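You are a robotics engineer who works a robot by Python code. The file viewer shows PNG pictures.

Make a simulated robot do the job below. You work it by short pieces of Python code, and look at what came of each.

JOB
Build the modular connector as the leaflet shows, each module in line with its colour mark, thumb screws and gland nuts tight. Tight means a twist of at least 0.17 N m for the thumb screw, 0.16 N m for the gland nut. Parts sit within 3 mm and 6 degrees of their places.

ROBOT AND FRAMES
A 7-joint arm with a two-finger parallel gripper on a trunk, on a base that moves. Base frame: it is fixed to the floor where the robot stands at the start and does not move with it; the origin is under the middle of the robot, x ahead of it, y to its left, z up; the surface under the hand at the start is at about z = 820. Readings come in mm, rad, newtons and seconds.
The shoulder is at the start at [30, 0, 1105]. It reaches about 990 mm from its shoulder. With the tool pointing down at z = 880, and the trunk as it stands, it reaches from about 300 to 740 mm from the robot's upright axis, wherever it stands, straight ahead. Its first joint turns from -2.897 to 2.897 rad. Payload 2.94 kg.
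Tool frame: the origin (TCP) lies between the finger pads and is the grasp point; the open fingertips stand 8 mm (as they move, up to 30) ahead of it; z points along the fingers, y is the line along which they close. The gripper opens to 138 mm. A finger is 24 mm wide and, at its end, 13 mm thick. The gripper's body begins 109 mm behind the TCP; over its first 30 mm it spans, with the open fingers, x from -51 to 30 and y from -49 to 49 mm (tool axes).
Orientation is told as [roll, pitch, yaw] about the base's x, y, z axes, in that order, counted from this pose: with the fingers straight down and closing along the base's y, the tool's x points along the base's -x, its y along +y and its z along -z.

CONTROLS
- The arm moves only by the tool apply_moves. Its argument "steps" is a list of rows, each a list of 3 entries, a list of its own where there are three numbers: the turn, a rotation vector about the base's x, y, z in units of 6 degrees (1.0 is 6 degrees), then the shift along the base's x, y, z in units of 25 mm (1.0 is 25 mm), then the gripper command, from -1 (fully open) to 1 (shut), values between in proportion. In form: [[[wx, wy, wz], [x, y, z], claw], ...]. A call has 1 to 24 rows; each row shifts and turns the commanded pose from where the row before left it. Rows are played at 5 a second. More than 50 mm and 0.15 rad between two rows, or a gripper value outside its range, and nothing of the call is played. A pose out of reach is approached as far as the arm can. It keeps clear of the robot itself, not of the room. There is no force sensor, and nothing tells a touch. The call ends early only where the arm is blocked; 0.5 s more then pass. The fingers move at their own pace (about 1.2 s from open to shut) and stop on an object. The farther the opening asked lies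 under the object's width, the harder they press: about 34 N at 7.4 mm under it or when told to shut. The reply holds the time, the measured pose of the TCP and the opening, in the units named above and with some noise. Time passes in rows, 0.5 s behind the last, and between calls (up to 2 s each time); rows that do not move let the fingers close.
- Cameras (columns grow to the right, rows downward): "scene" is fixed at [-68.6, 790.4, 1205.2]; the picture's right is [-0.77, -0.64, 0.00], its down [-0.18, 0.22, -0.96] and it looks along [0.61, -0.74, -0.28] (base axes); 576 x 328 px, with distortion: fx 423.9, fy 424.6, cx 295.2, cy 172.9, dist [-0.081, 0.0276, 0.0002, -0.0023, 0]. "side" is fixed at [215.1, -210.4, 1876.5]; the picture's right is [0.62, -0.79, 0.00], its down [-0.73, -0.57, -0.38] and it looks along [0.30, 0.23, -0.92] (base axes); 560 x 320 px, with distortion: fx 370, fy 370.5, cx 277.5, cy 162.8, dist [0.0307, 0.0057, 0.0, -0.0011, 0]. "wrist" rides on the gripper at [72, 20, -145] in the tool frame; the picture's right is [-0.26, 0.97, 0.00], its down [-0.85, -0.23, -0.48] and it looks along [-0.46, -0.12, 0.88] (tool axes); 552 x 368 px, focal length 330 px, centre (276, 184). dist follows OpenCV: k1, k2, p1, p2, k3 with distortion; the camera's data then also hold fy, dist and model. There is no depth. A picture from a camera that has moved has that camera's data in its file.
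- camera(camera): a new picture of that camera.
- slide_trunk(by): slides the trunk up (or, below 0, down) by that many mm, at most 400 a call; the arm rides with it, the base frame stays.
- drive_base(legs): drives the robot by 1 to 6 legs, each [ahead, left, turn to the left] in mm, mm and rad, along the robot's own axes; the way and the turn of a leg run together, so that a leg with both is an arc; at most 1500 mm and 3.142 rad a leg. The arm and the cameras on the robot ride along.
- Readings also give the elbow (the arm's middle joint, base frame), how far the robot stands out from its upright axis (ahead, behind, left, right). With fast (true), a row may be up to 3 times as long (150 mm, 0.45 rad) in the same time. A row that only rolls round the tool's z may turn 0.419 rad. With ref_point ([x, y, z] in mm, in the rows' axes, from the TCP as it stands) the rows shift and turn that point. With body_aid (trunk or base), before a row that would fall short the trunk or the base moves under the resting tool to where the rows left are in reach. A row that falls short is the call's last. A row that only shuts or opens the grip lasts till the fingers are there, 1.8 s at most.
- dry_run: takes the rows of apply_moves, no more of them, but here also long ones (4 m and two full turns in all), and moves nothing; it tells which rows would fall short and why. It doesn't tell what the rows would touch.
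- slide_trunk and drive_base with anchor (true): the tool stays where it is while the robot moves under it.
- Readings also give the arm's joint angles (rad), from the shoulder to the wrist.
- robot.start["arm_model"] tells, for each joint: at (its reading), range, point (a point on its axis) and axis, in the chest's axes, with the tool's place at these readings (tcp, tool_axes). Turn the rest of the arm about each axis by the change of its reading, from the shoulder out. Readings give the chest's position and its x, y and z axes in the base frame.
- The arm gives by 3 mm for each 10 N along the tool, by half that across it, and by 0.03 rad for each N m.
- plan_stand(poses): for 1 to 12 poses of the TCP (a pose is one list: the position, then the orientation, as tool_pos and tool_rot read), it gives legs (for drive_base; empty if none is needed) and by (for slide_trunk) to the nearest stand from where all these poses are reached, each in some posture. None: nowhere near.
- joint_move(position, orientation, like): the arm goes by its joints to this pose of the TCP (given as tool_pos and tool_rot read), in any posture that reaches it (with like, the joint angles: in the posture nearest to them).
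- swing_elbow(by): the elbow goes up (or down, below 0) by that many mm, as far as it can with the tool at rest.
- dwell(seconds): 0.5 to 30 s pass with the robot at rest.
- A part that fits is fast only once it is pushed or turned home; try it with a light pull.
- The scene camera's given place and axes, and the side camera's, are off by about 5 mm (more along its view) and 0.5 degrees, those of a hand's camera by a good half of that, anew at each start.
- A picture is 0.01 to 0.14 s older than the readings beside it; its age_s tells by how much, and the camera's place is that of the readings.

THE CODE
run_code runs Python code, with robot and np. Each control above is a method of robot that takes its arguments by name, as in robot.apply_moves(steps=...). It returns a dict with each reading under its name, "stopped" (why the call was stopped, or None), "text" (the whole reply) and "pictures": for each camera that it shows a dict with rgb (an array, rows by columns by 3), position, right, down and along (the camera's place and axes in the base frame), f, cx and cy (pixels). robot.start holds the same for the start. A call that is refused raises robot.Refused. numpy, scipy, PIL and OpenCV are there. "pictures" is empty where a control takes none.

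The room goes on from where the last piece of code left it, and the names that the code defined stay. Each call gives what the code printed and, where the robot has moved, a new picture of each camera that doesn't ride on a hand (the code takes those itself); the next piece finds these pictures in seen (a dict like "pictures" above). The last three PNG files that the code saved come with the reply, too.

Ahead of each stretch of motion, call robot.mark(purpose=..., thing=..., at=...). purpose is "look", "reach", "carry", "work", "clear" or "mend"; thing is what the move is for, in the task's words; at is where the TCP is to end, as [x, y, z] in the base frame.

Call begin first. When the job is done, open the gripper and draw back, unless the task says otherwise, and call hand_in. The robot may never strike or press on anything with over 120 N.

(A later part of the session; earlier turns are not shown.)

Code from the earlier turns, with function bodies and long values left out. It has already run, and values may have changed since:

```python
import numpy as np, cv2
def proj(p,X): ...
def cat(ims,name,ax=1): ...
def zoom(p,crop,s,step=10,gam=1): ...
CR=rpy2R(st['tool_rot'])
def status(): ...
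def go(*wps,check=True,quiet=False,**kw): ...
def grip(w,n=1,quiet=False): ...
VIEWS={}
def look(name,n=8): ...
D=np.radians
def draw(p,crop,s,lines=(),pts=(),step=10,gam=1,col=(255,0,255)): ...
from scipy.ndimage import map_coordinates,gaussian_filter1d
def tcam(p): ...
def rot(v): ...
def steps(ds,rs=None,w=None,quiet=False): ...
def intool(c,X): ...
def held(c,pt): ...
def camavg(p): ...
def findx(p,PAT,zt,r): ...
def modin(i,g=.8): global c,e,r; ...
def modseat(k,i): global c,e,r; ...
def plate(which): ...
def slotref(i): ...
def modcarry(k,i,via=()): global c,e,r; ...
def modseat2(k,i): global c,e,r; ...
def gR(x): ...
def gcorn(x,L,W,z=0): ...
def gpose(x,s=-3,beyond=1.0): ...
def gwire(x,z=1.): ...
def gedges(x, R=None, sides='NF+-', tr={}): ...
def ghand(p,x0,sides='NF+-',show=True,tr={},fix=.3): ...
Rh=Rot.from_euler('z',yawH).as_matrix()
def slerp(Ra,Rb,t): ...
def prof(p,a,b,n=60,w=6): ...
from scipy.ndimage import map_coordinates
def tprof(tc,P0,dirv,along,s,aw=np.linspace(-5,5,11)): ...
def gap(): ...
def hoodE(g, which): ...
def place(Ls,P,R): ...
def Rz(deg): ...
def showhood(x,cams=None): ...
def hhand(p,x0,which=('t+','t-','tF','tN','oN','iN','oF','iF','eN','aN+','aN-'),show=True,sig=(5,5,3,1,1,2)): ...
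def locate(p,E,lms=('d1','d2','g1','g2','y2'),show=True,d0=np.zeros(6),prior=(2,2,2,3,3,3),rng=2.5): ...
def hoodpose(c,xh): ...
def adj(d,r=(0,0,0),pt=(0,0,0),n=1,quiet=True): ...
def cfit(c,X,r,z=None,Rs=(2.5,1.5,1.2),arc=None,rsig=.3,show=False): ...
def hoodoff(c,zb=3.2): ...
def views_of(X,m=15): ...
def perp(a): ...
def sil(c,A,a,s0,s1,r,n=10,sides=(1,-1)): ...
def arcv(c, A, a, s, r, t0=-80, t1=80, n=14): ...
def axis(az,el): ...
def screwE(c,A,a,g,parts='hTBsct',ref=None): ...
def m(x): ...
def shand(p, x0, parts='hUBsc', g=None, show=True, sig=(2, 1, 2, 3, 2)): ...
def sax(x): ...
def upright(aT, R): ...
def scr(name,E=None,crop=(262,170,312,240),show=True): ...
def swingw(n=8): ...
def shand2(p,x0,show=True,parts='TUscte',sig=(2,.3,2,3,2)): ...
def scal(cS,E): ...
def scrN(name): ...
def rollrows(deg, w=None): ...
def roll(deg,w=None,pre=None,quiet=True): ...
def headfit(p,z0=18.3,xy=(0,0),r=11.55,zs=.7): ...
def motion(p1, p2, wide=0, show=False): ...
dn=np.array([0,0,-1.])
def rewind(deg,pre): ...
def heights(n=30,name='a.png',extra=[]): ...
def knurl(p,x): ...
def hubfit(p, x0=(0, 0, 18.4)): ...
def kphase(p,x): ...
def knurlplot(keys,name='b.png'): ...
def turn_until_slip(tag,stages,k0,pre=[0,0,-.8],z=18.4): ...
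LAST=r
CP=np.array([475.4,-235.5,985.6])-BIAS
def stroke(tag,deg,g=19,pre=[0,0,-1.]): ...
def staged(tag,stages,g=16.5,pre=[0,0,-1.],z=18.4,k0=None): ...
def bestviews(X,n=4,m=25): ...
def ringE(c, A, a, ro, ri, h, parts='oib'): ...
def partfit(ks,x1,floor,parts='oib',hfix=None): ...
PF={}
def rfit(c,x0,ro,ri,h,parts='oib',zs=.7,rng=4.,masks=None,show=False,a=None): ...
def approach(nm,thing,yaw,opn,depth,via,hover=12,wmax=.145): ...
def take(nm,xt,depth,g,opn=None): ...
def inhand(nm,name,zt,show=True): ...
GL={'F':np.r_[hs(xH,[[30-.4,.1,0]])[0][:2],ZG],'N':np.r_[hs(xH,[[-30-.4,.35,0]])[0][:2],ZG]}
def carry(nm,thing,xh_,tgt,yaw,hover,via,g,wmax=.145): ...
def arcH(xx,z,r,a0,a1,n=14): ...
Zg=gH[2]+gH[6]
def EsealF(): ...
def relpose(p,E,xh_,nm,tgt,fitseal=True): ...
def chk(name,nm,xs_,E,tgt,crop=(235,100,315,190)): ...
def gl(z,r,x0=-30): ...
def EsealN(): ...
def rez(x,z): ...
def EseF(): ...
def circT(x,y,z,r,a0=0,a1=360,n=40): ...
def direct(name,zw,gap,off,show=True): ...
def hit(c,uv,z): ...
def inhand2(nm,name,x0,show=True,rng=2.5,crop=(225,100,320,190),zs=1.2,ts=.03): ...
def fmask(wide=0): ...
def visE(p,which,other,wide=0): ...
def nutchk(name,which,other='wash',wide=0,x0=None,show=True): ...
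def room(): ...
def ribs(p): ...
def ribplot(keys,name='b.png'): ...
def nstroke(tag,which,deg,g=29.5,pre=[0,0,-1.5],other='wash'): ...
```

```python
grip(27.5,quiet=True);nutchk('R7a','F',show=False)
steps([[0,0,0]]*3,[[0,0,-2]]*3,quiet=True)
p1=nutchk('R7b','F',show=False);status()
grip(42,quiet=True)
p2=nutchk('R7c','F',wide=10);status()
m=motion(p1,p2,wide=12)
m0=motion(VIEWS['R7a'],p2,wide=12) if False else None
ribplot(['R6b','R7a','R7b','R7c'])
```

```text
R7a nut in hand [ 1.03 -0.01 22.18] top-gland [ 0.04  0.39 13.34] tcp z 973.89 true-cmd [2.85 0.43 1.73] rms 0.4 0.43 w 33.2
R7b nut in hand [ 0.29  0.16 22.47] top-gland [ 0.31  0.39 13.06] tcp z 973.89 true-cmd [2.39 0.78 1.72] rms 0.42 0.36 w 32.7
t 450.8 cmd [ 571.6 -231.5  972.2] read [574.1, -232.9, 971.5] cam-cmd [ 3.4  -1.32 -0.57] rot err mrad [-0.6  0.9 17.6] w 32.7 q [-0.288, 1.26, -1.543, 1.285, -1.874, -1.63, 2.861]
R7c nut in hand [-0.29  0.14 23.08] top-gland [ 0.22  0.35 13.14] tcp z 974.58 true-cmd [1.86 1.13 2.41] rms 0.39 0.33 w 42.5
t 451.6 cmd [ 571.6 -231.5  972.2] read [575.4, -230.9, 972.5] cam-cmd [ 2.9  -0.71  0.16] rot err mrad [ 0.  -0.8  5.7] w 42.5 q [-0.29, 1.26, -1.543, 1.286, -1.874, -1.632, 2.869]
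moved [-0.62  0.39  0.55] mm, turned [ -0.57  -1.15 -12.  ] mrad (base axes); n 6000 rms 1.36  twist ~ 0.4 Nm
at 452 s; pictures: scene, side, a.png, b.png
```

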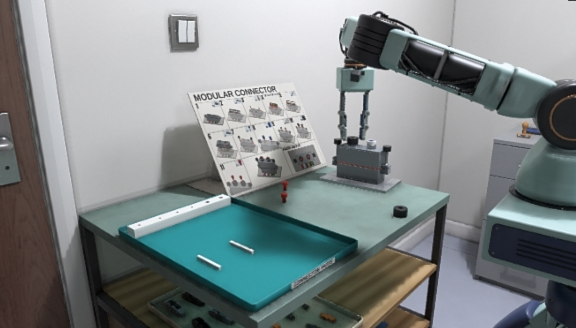

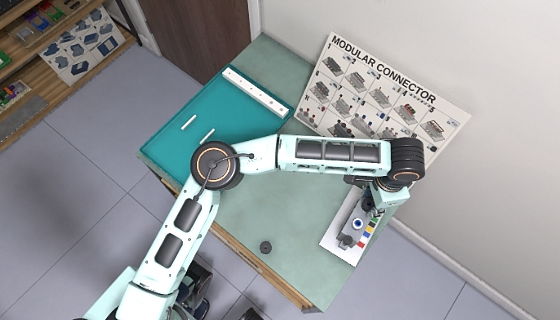

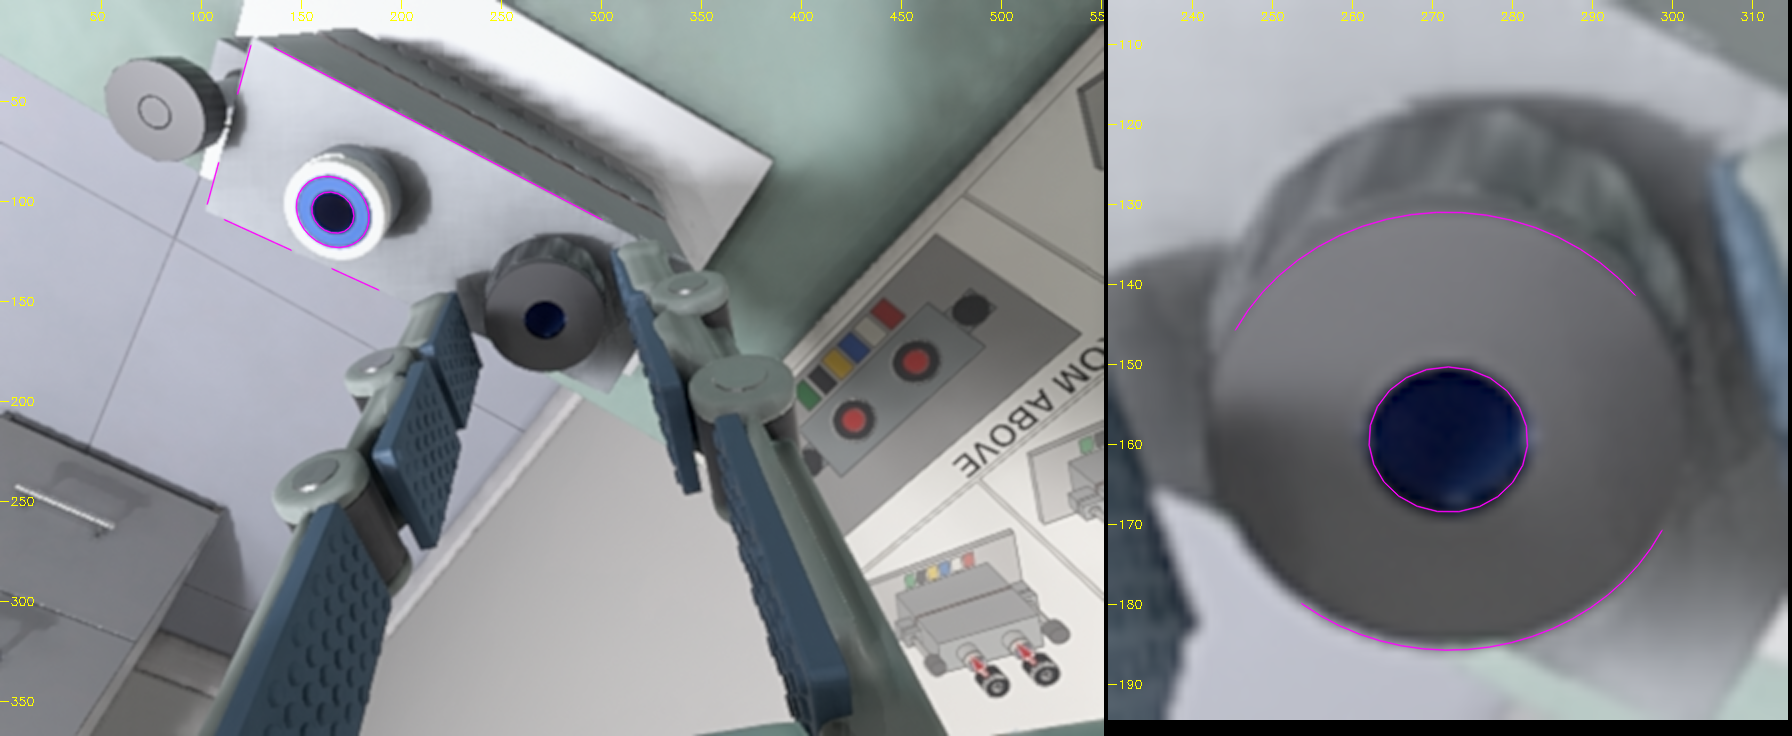

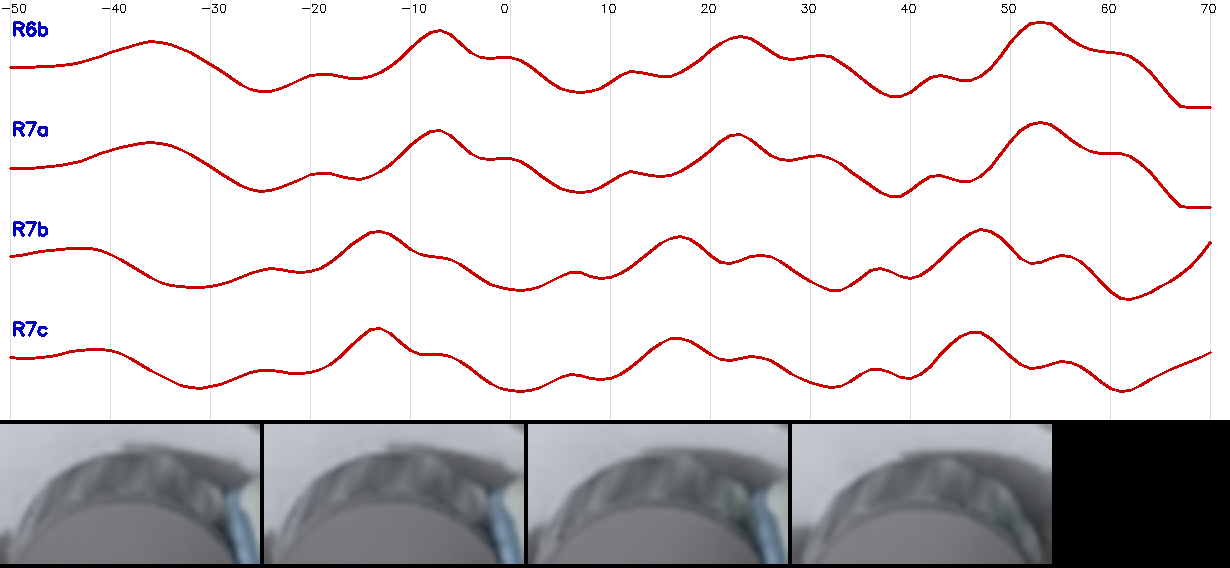

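```python
robot.mark(purpose='clear',thing='gland nut',at=[float(v) for v in CP+[0,0,28]])
go((CP+[0,0,28],rot([0,0,10])@CR,48),quiet=True)
PF['nut1'][2]=840.2
xt=approach('nut1','gland nut',132,48,9.0,[((510,-175,1004),.3),((395,-105,960),.68)],hover=10)
```

```text
t 457.5 cmd [334.2 -73.9 882.4] read [334.6, -74.2, 881.6] cam-cmd [ 1.91 -0.24 -0.65] rot err mrad [ 2.4 -0.8  7.8] w 48.3 q [-0.956, 0.7, -1.323, 2.389, -2.147, -0.843, -0.258]
x [336.93 -76.24 841.16] n 95 rms 0.51 bad edges []
in tool [ 2.03  0.29 40.41]
at 458 s; pictures: scene, side, a.png
```

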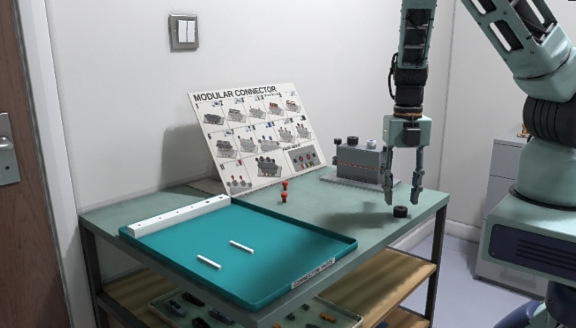

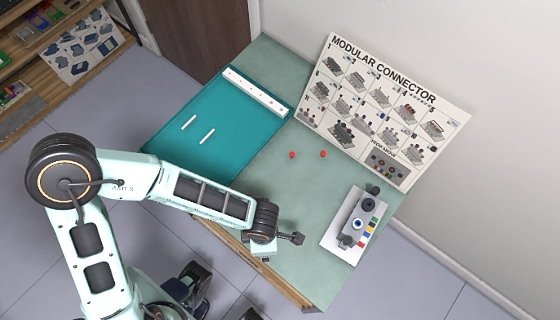

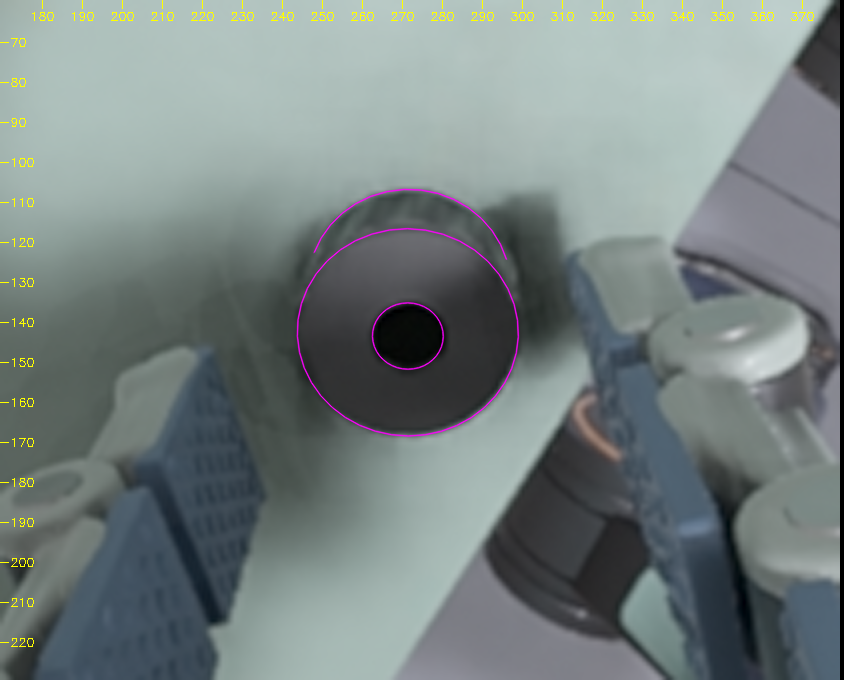

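```python
xt2=rez(np.r_[xt,0,0],42.1)[:3];zt=22.;print(xt2,zt)
d=CR@np.array([xt2[0],xt2[1],xt2[2]-zt])
go((CP+d*[1,1,.5],CR,None),(CP+d,CR,42),vmax=12)
p=look('nut1B');c=camavg(p);f=PF['nut1'];x=rfit(c,np.r_[336.9,-76.2,840.2],f[3],f[4],f[5],'oi',show=True,rng=3)
xt3=rez(np.r_[intool(c,x),0,0],22.2)[:3]
print('in tool',intool(c,x).round(2),xt3.round(2))
cat([draw(c,(200,90,350,215),6,lines=ringE(c,x,dn,f[3],f[4],f[5]),gam=.7)],'a.png')
```

```text
[ 1.38948456  0.09089603 42.1       ] 22.0
t 458.6 cmd [335.  -75.  862.3] read [336.6, -74.5, 860.6] cam-cmd [ 2.8   1.17 -0.65] rot err mrad [1.7 0.7 6.8] w 42.3 q [-0.892, 0.728, -1.236, 2.393, -2.079, -0.803, -0.305]
x [336.93 -76.17 841.34] n 78 rms 0.61 bad edges [(1, 0.63)]
in tool [ 0.66  1.05 19.83] [-0.37  0.75 22.2 ]
at 459 s; pictures: scene, side, a.png
```

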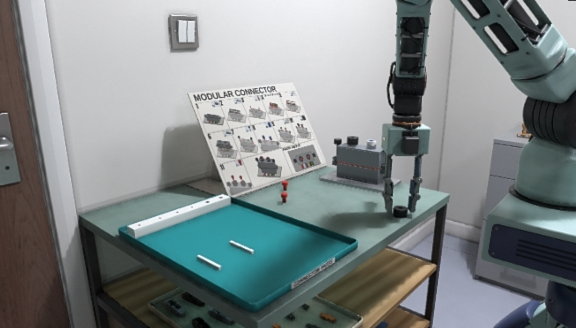

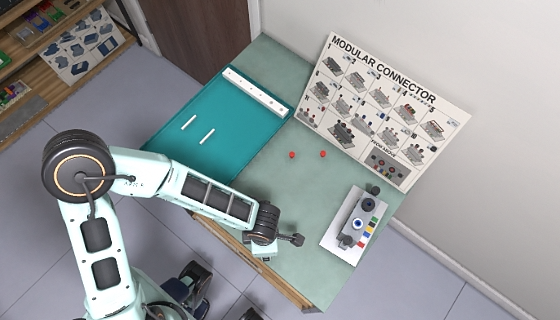

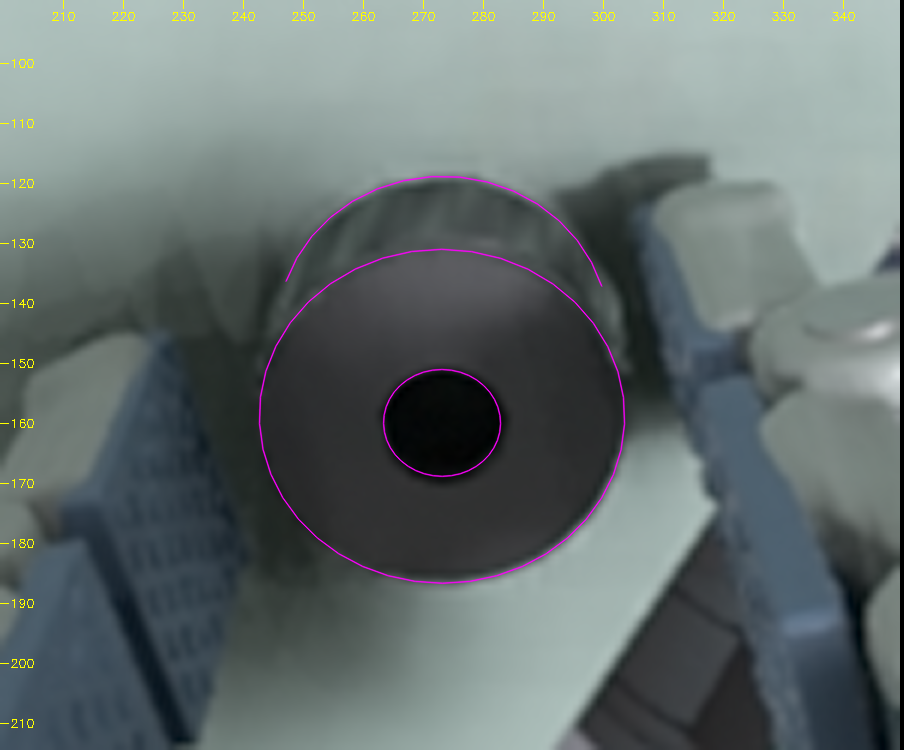

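```python
grip(25)
look('nut1G');PF['nut1'][4]=5.3;x_=inhand2('nut1','nut1G',[0,0,21.5,0,0],crop=(225,105,325,200))
xn=rez(np.r_[x_[:3],0,0],22.);xn[1]=.1;print(xn)
assert LAST['width']>31
bT=carry('nut1','gland nut',xn,GL['N'],298,14.,[((345,-80,925),.22),((470,-185,1008),.82)],25)
def relnut(name,which,other,show=True):
    p=nutchk(name,which,other,show=show);c=p['c'];x=rez(np.r_[p['xn'],0,0],xn[2])[:3];off=held(c,x+[0,0,20])-GL[which]
    print('bottom-gland',(off@Rh).round(2),'x',x.round(2));return off
off=relnut('V0','N',Zg+13.1)
```

```text
t 459.7 cmd [335.  -75.  862.3] read [336.5, -74.6, 860.7] cam-cmd [ 2.67  1.06 -0.57] rot err mrad [1.6 0.2 6.7] w 32.9 q [-0.892, 0.728, -1.236, 2.393, -2.079, -0.803, -0.305]
in hand [ 0.414  0.411 20.483  0.005 -0.01 ] rms 0.44
[-0.24400746  0.1        22.          0.          0.        ]
t 464.8 cmd [ 511.4 -234.8  995.4] read [514.0, -235.6, 996.1] cam-cmd [3.39 0.67 0.23] rot err mrad [-5.  -7.8  1.4] w 32.9 q [-0.117, 0.649, -0.782, 1.525, -2.658, -1.161, -2.812]
V0 nut in hand [-0.78 -0.03 22.7 ] top-gland [-0.14  1.76 34.34] tcp z 995.41 true-cmd [1.8  0.79 0.04] rms 0.39 0.54 w 32.9
bottom-gland [-0.06  1.97 15.05] x [-0.48  0.06 22.  ]
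at 465 s; pictures: scene, side, b.png, a.png
```

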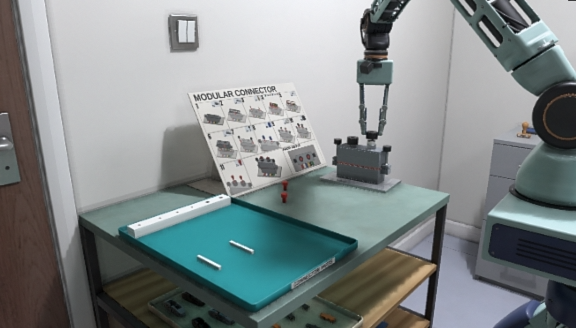

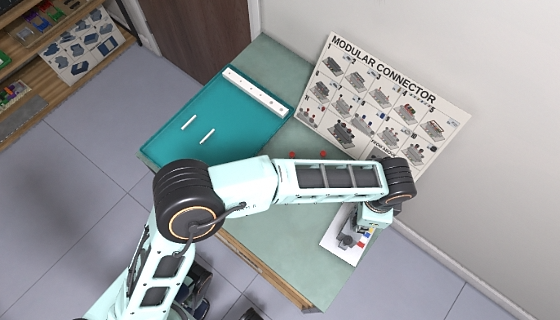

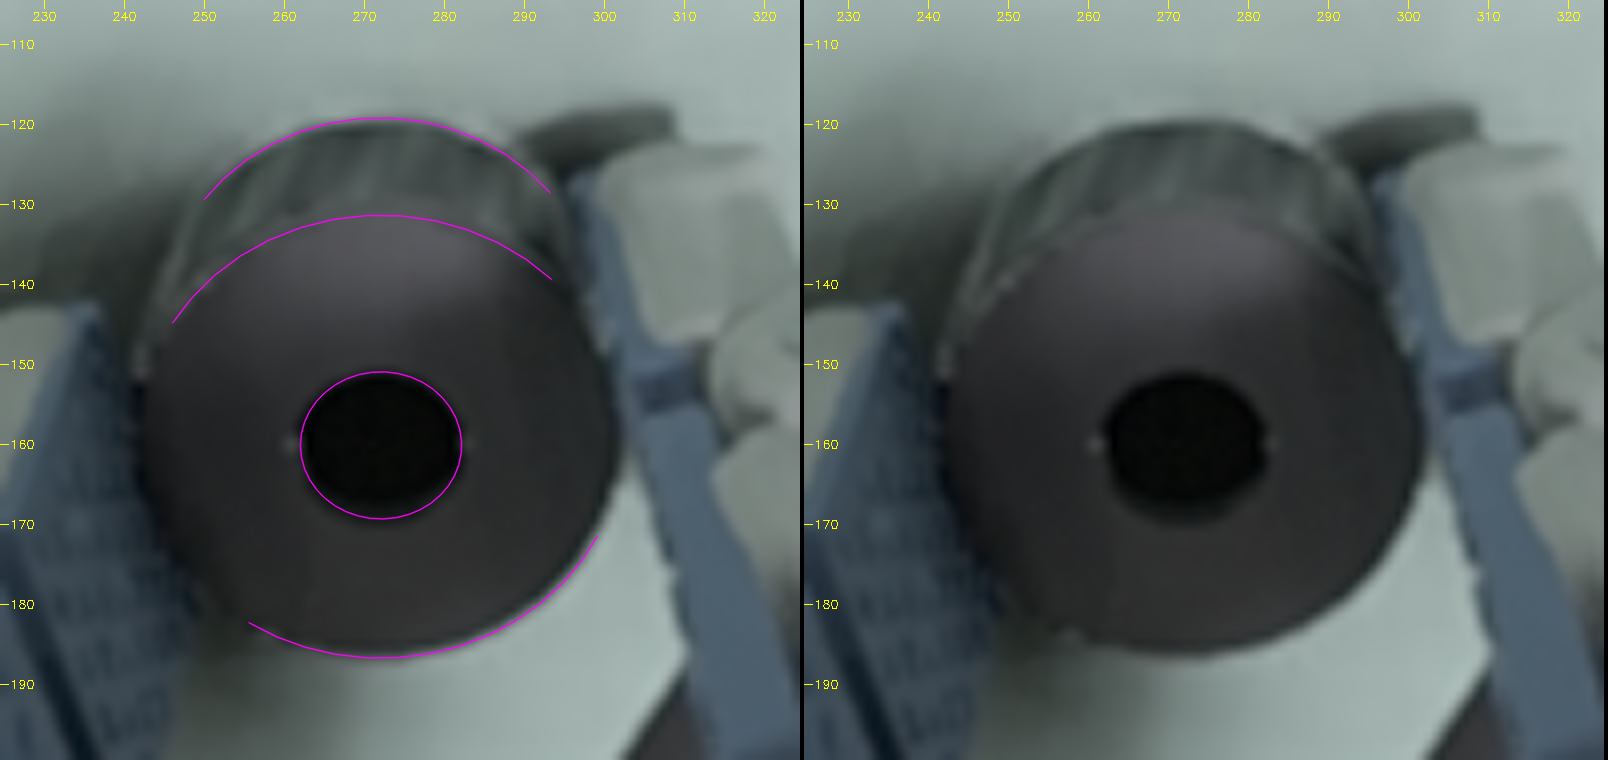

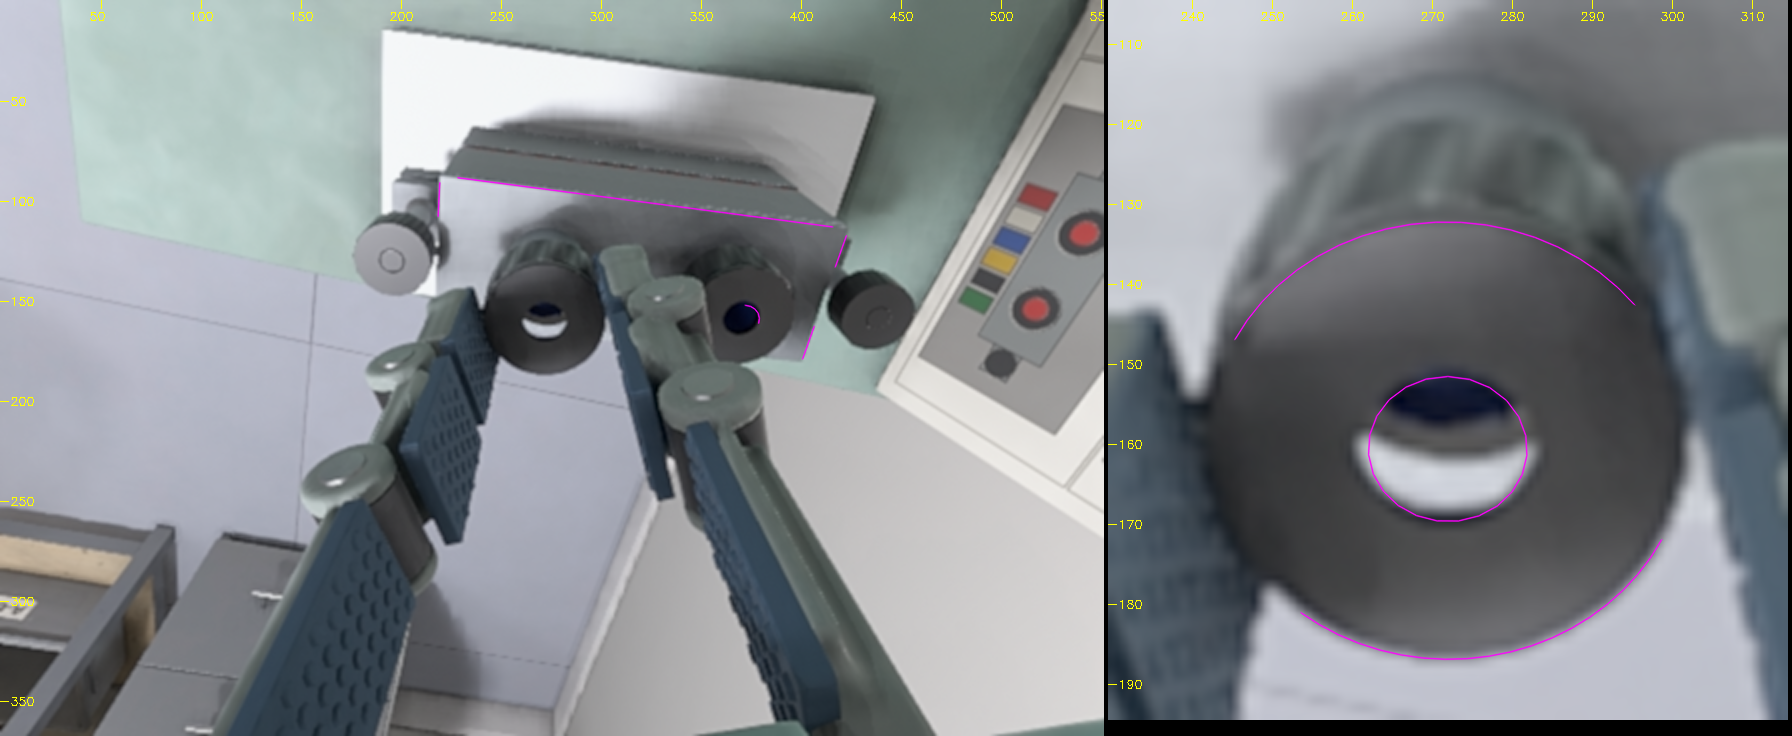

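```python
adj(Rh@np.array([.25,-1.5,-4.8]),n=2)
off=relnut('V1','N',Zg+13.1);status()
```

```text
V1 nut in hand [-0.78  0.03 22.74] top-gland [-0.29  0.18 29.07] tcp z 990.18 true-cmd [ 1.41  0.52 -0.39] rms 0.42 0.48 w 32.9
bottom-gland [-0.25  0.51  9.81] x [-0.46  0.13 22.  ]
t 465.5 cmd [ 511.8 -236.2  990.6] read [513.8, -237.4, 989.5] cam-cmd [ 1.77 -0.8  -0.95] rot err mrad [-0.9 -3.1  6.2] w 32.9 q [-0.108, 0.658, -0.775, 1.524, -2.655, -1.157, -2.824]
at 466 s; pictures: scene, side, a.png
```

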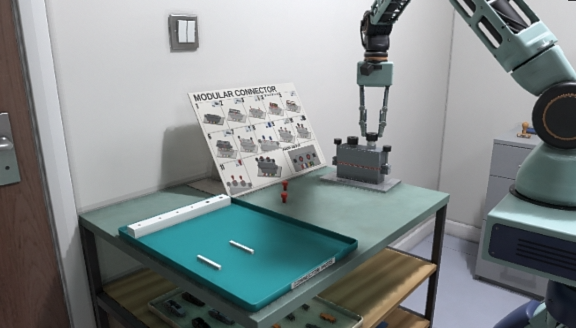

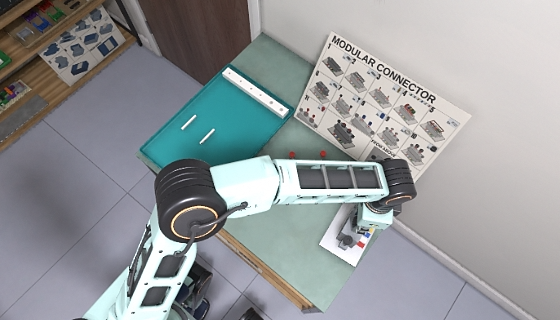

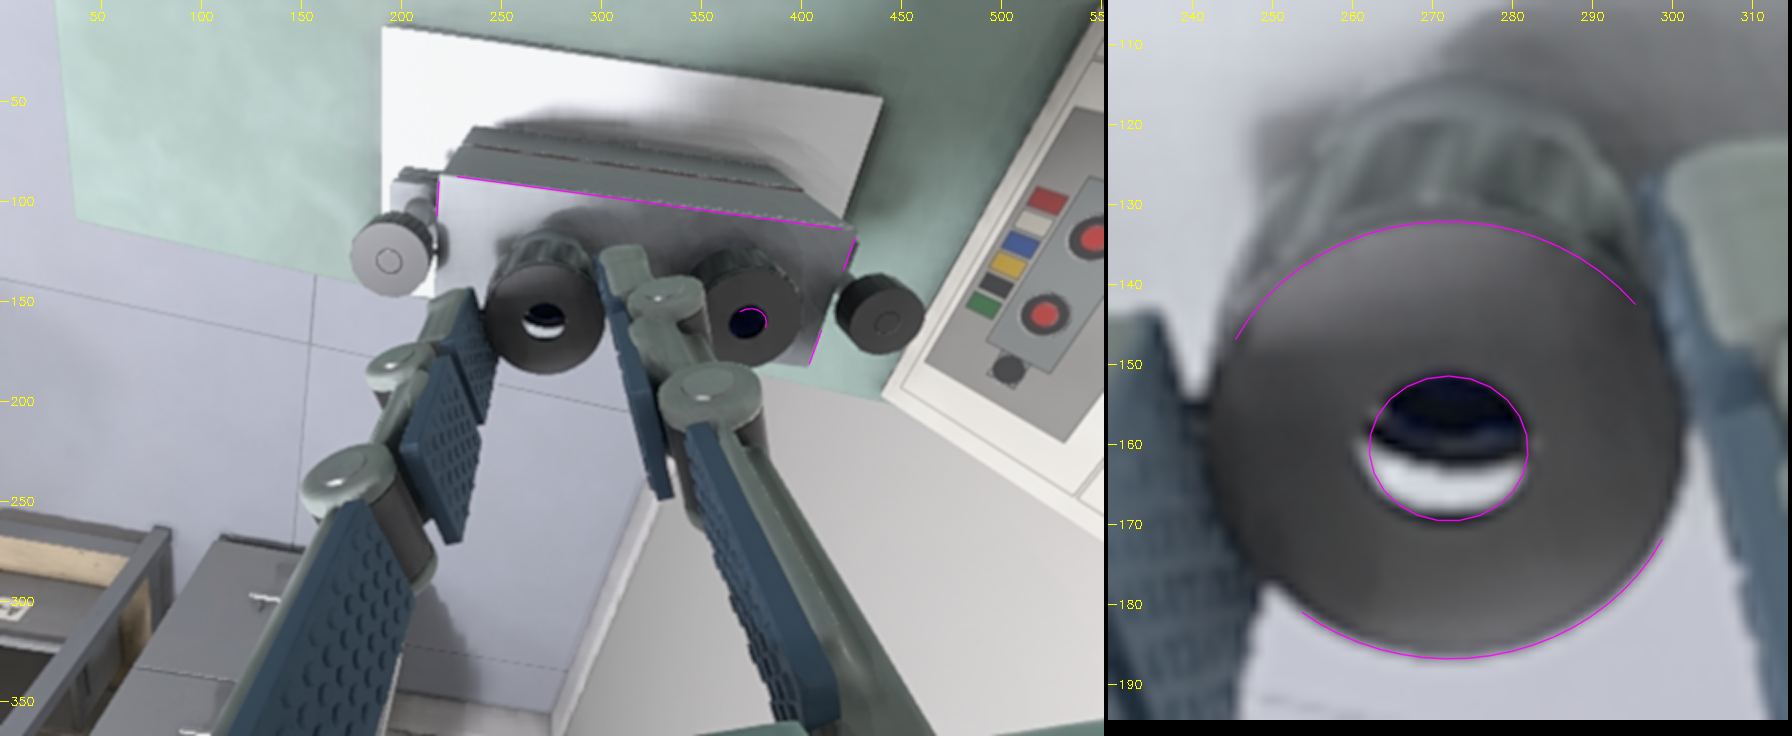

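```python
steps([[.3,0,-2],[0,0,-2],[0,0,-2]],quiet=True)
off=relnut('V2','N',Zg+13.1,show=False);top=(held(VIEWS['V2']['c'],VIEWS['V2']['xn'])-GL['N'])@Rh
if top[2]<24.6:
    dz=top[2]-17.2+1.8;lat=Rh@np.r_[np.clip((np.array([.15,.2])-top[:2])*.7,-1,1),0]
    steps([lat+[0,0,-dz/3],[0,0,-dz/3],[0,0,-dz/3]],quiet=True)
    off=relnut('V3','N',Zg+13.1)
status()
```

```text
V2 nut in hand [-0.81  0.   22.7 ] top-gland [ 1.08 -0.13 23.57] tcp z 984.63 true-cmd [2.52 0.38 0.06] rms 0.4 0.45 w 32.9
bottom-gland [1.11 0.19 4.26] x [-0.51  0.1  22.  ]
V3 nut in hand [-0.88 -0.03 22.84] top-gland [ 0.18 -0.23 15.28] tcp z 976.49 true-cmd [2.31 0.16 0.09] rms 0.43 0.42 w 32.9
bottom-gland [ 0.19  0.11 -3.88] x [-0.51  0.08 22.  ]
t 467.4 cmd [ 511.4 -236.1  976.4] read [513.4, -237.5, 976.2] cam-cmd [ 3.21 -1.11 -0.63] rot err mrad [-1.6 -3.   8.9] w 32.9 q [-0.103, 0.672, -0.764, 1.539, -2.644, -1.129, -2.831]
at 467 s; pictures: scene, side, a.png
```

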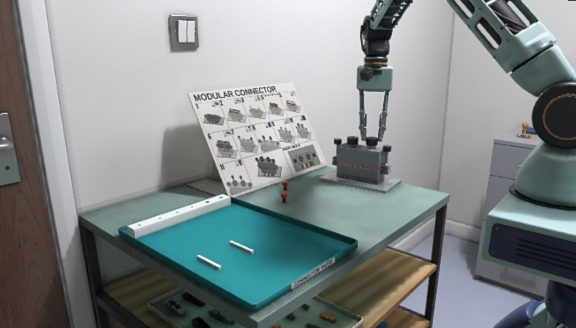

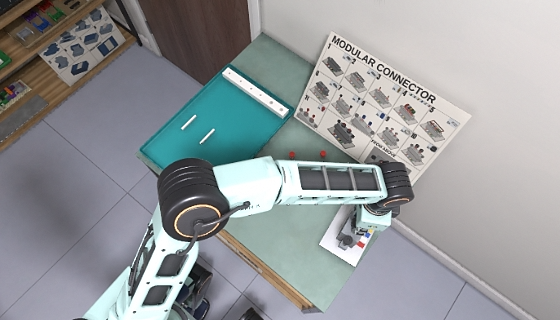

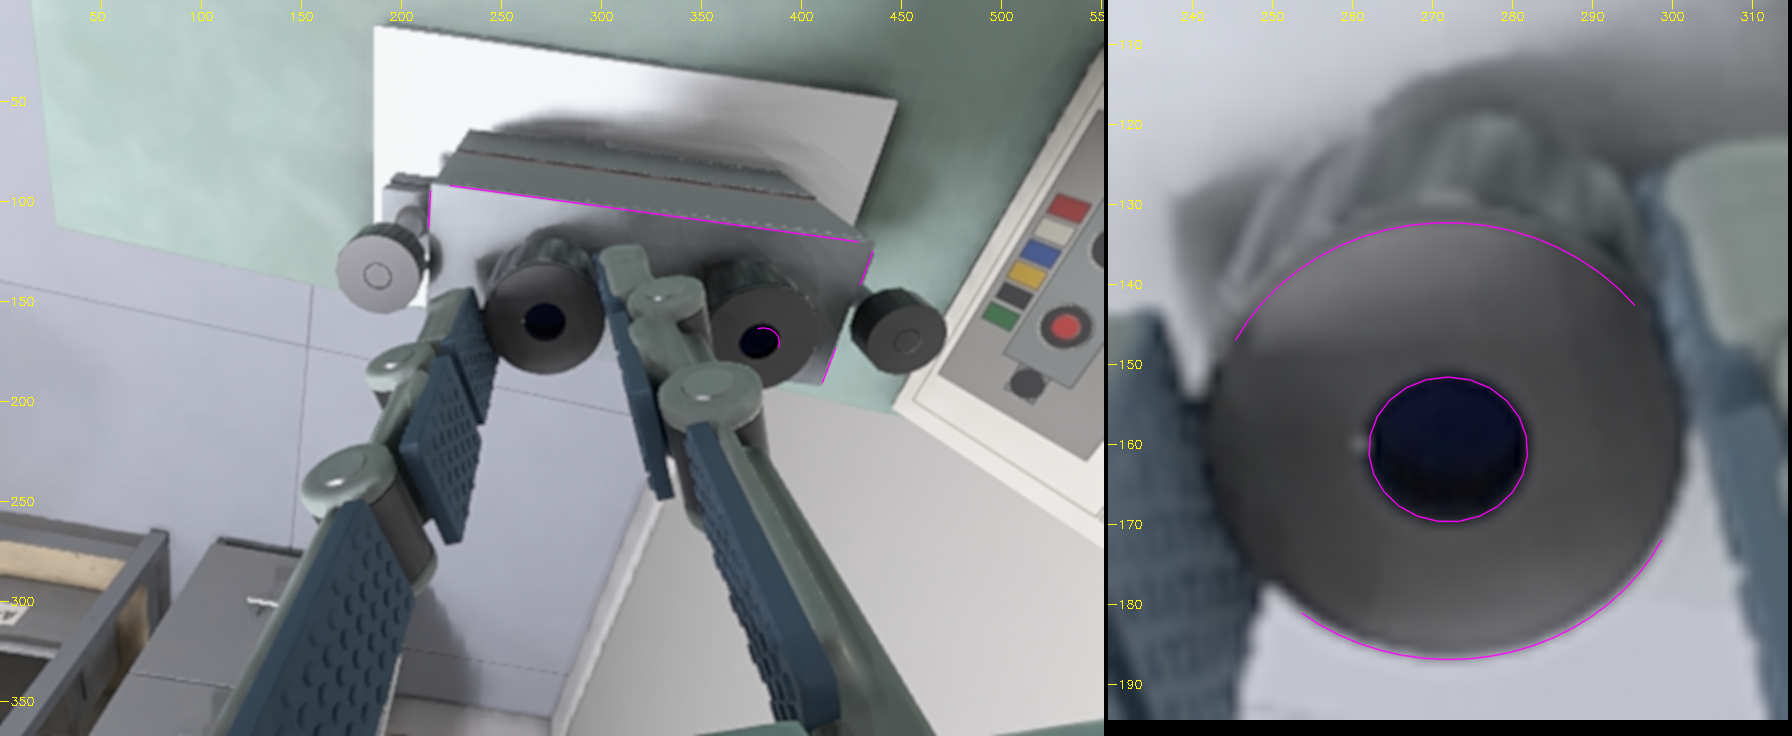

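```python
print(room())
robot.mark(purpose='work',thing='gland nut',at=[float(v) for v in CP+[0,0,-5]])
steps([[0,0,-2.]],quiet=True)
ON=Zg+12.
nutchk('V4a','N',ON,show=False);status()
roll(-336,pre=[0,0,-.6]);nutchk('V4b','N',ON);status();print(room());ribplot(['V4a','V4b'])
```

```text
[6.283, -0.175]
V4a nut in hand [ 0.37  0.23 20.56] top-gland [-0.26  0.93 17.29] tcp z 976.22 true-cmd [2.05 0.   1.82] rms 0.46 0.49 w 32.9
t 467.8 cmd [ 511.4 -236.1  974.4] read [513.3, -237.6, 976.2] cam-cmd [ 3.13 -1.18  1.37] rot err mrad [-1.4 -4.4  8.9] w 32.9 q [-0.101, 0.674, -0.764, 1.539, -2.642, -1.127, -2.833]
V4b nut in hand [-0.7   0.13 22.51] top-gland [ 0.33  0.21 14.73] tcp z 975.62 true-cmd [2.26 0.1  1.82] rms 0.3 0.27 w 32.9
t 471.6 cmd [ 511.4 -236.1  973.8] read [515.7, -237.8, 976.2] cam-cmd [ 2.63 -0.77  2.54] rot err mrad [ 0.  -0.9  9.8] w 32.9 q [-0.374, 1.281, -1.642, 1.534, -1.861, -1.649, 2.615]
[0.349, -6.109]
at 472 s; pictures: scene, side, a.png, b.png
```

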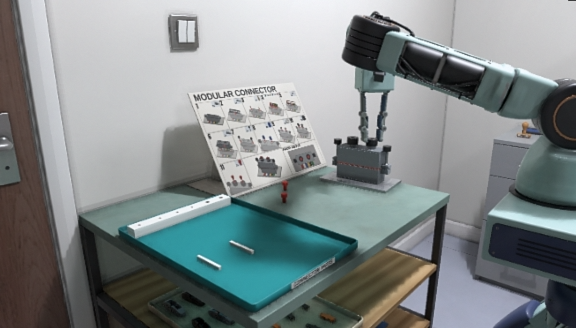

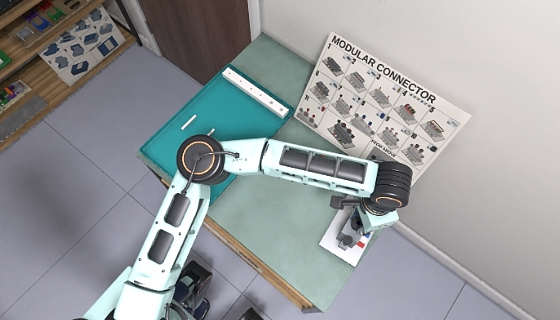

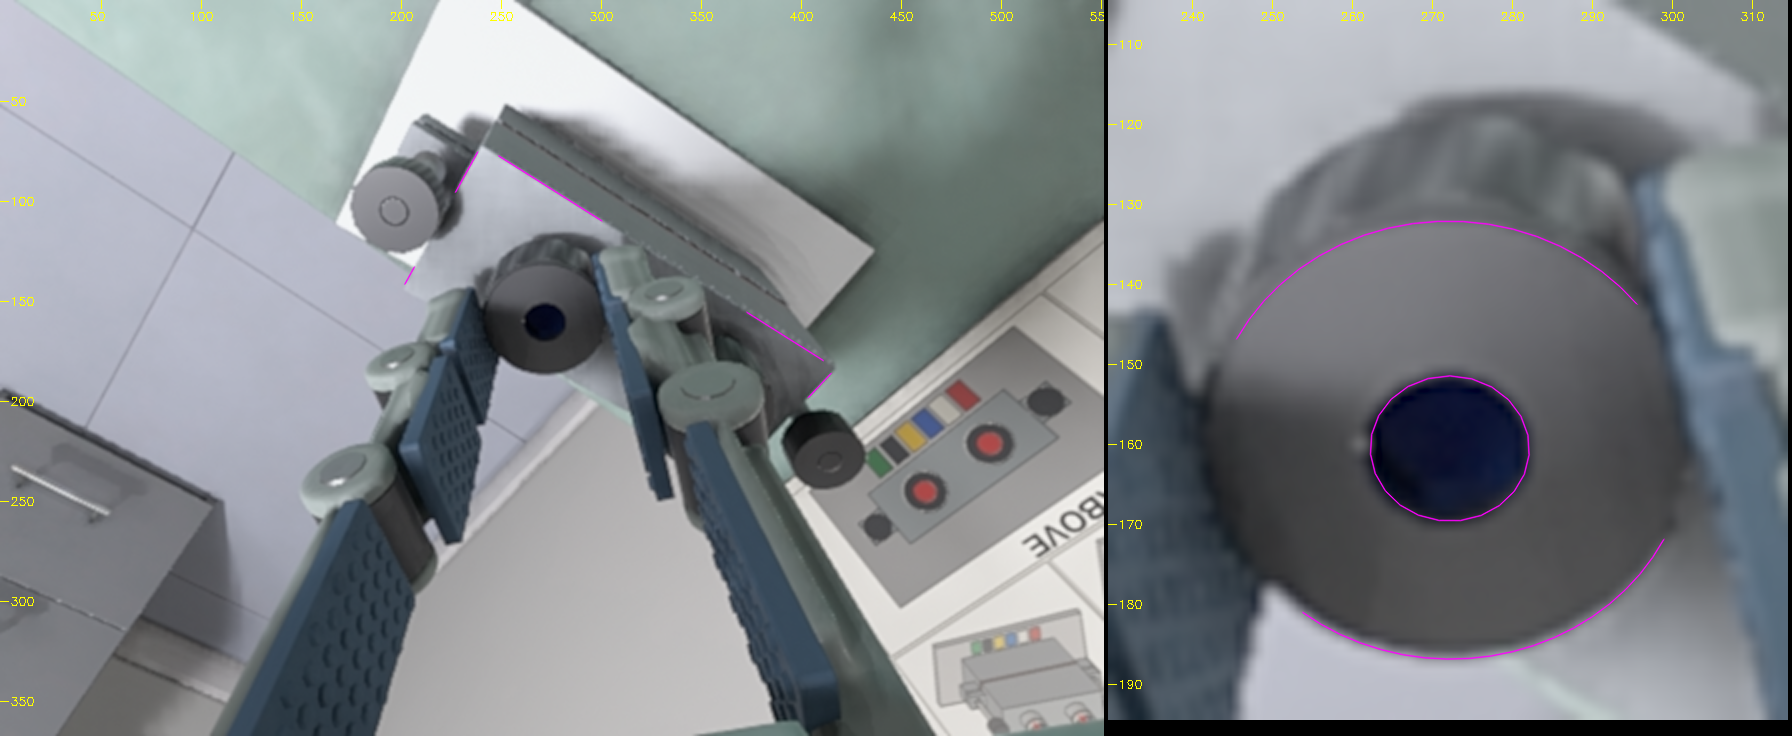

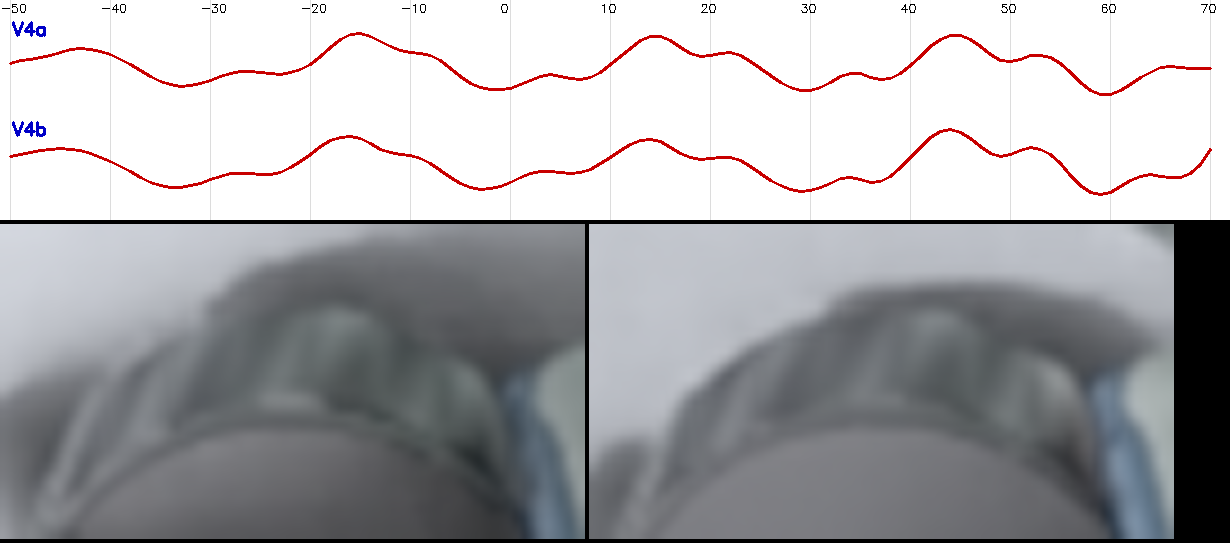

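```python
grip(42,quiet=True);roll(330,pre=[0,0,1.2])
nstroke('V5','N',340,g=29,pre=[0,0,-1.4],other=ON)
```

```text
V5a nut in hand [ 0.03  0.28 20.02] top-gland [ 0.08  0.94 16.3 ] tcp z 974.68 true-cmd [ 2.36  0.33 -0.32] rms 0.44 0.43 w 33.0
V5b nut in hand [-1.11 -0.04 22.54] top-gland [ 0.45 -0.07 12.62] tcp z 973.53 true-cmd [ 2.27  0.5  -0.07] rms 0.33 0.38 w 33.0
t 480.9 cmd [ 511.4 -236.1  973.6] read [514.9, -237.4, 973.8] cam-cmd [ 2.19 -0.18 -0.89] rot err mrad [-6.3 -2.3  2.1] w 33.0 q [-0.38, 1.292, -1.655, 1.546, -1.847, -1.651, 2.791]
[0.175, -6.283]
at 481 s; pictures: scene, side, a.png, b.png
```

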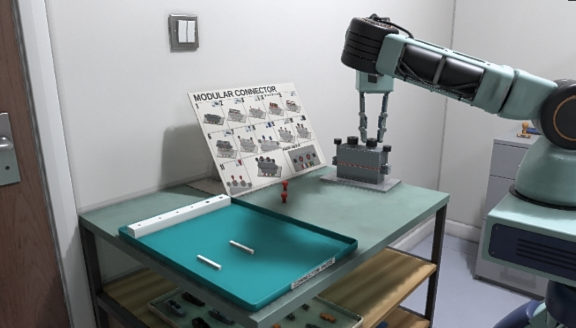

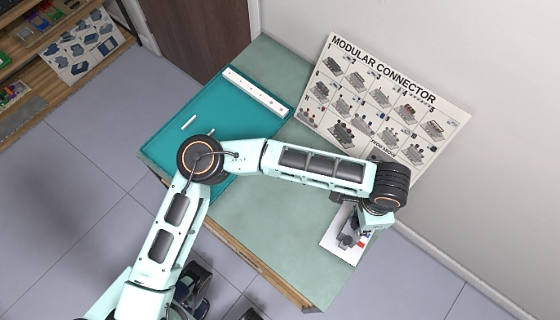

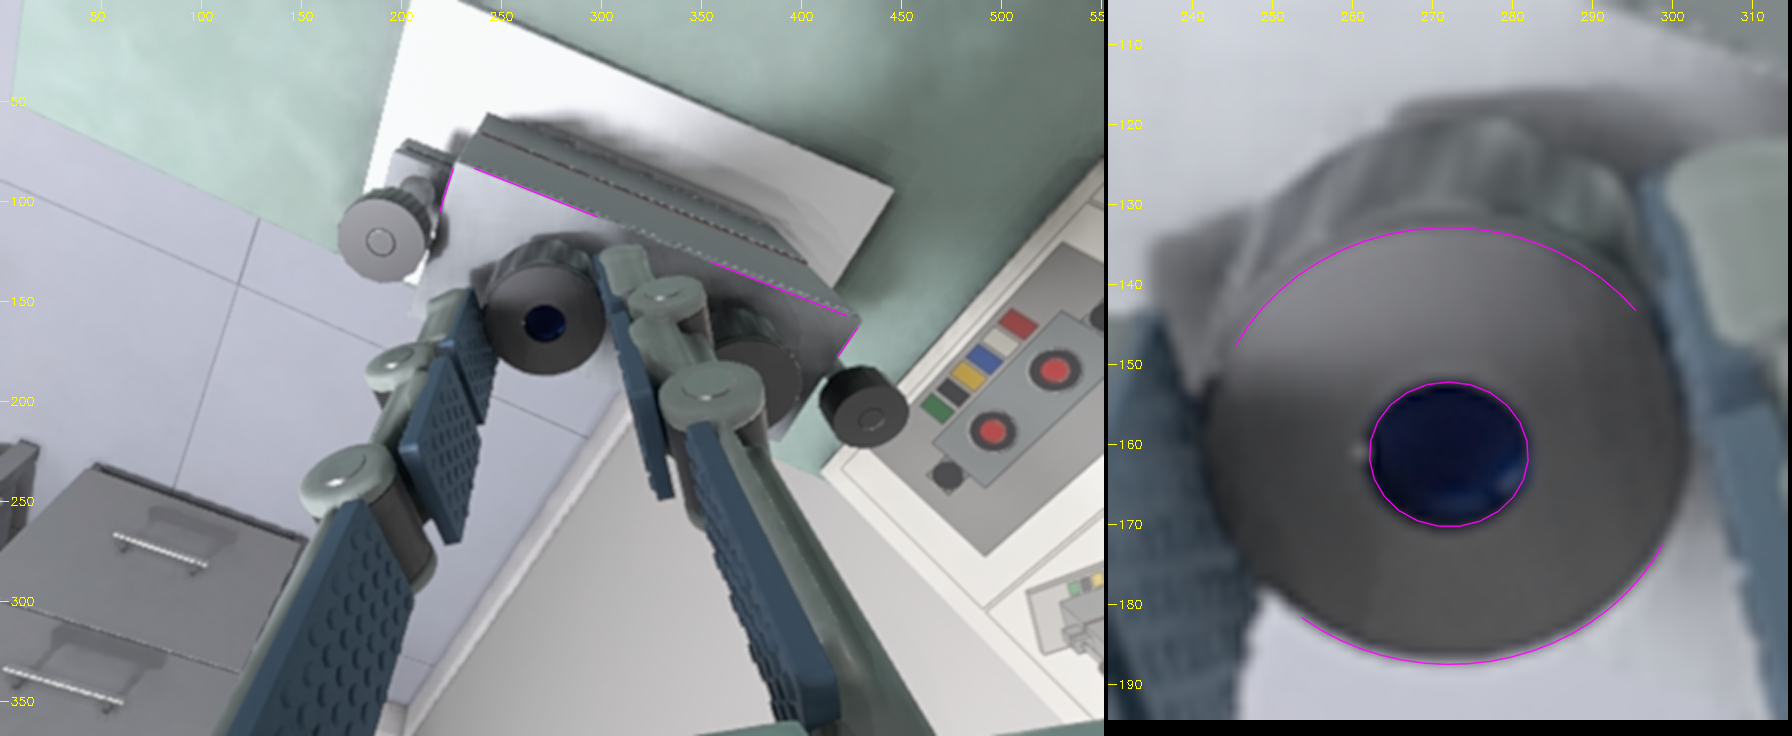

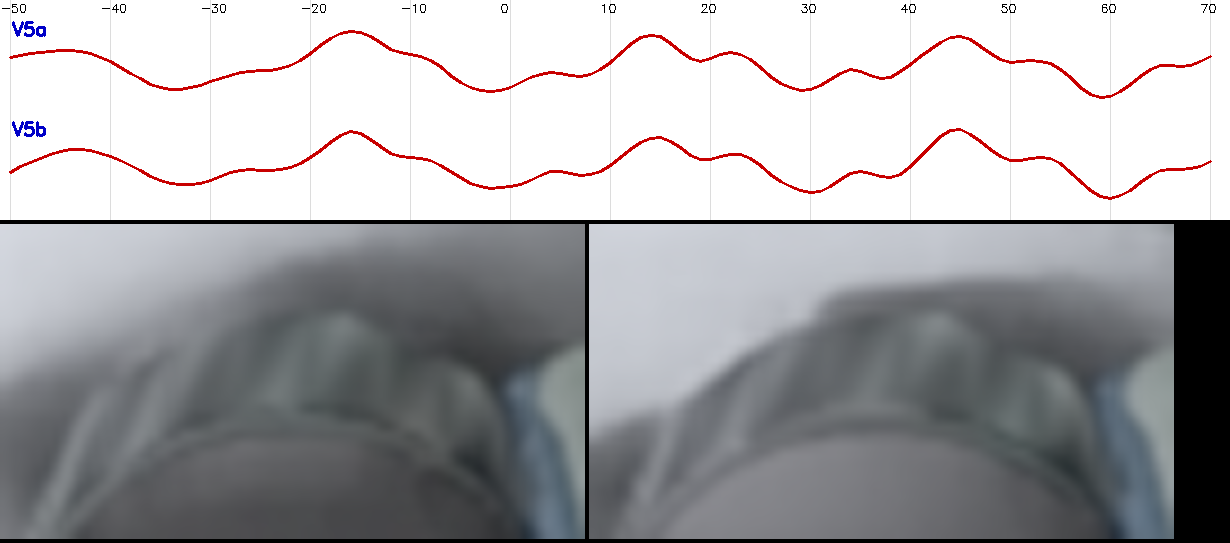

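```python
grip(42,quiet=True);roll(330,pre=[0,0,0])
nstroke('V6','N',330,g=29,pre=[0,0,-1.4],other=ON)
```

```text
V6a nut in hand [ 0.84  0.32 20.32] top-gland [ 0.04  1.16 15.41] tcp z 974.1 true-cmd [ 2.31 -0.17  0.5 ] rms 0.46 0.29 w 33.4
V6b nut in hand [-0.48 -0.04 22.98] top-gland [ 0.35 -0.07 11.34] tcp z 972.68 true-cmd [ 2.67 -0.08  0.48] rms 0.37 0.34 w 33.4
t 489.8 cmd [ 511.4 -236.1  972.2] read [515.4, -238.1, 973.2] cam-cmd [ 3.42 -2.18 -0.01] rot err mrad [-1.8  1.   6.7] w 33.4 q [-0.374, 1.3, -1.656, 1.536, -1.841, -1.662, 2.789]
[0.175, -6.283]
at 490 s; pictures: scene, side, a.png, b.png
```

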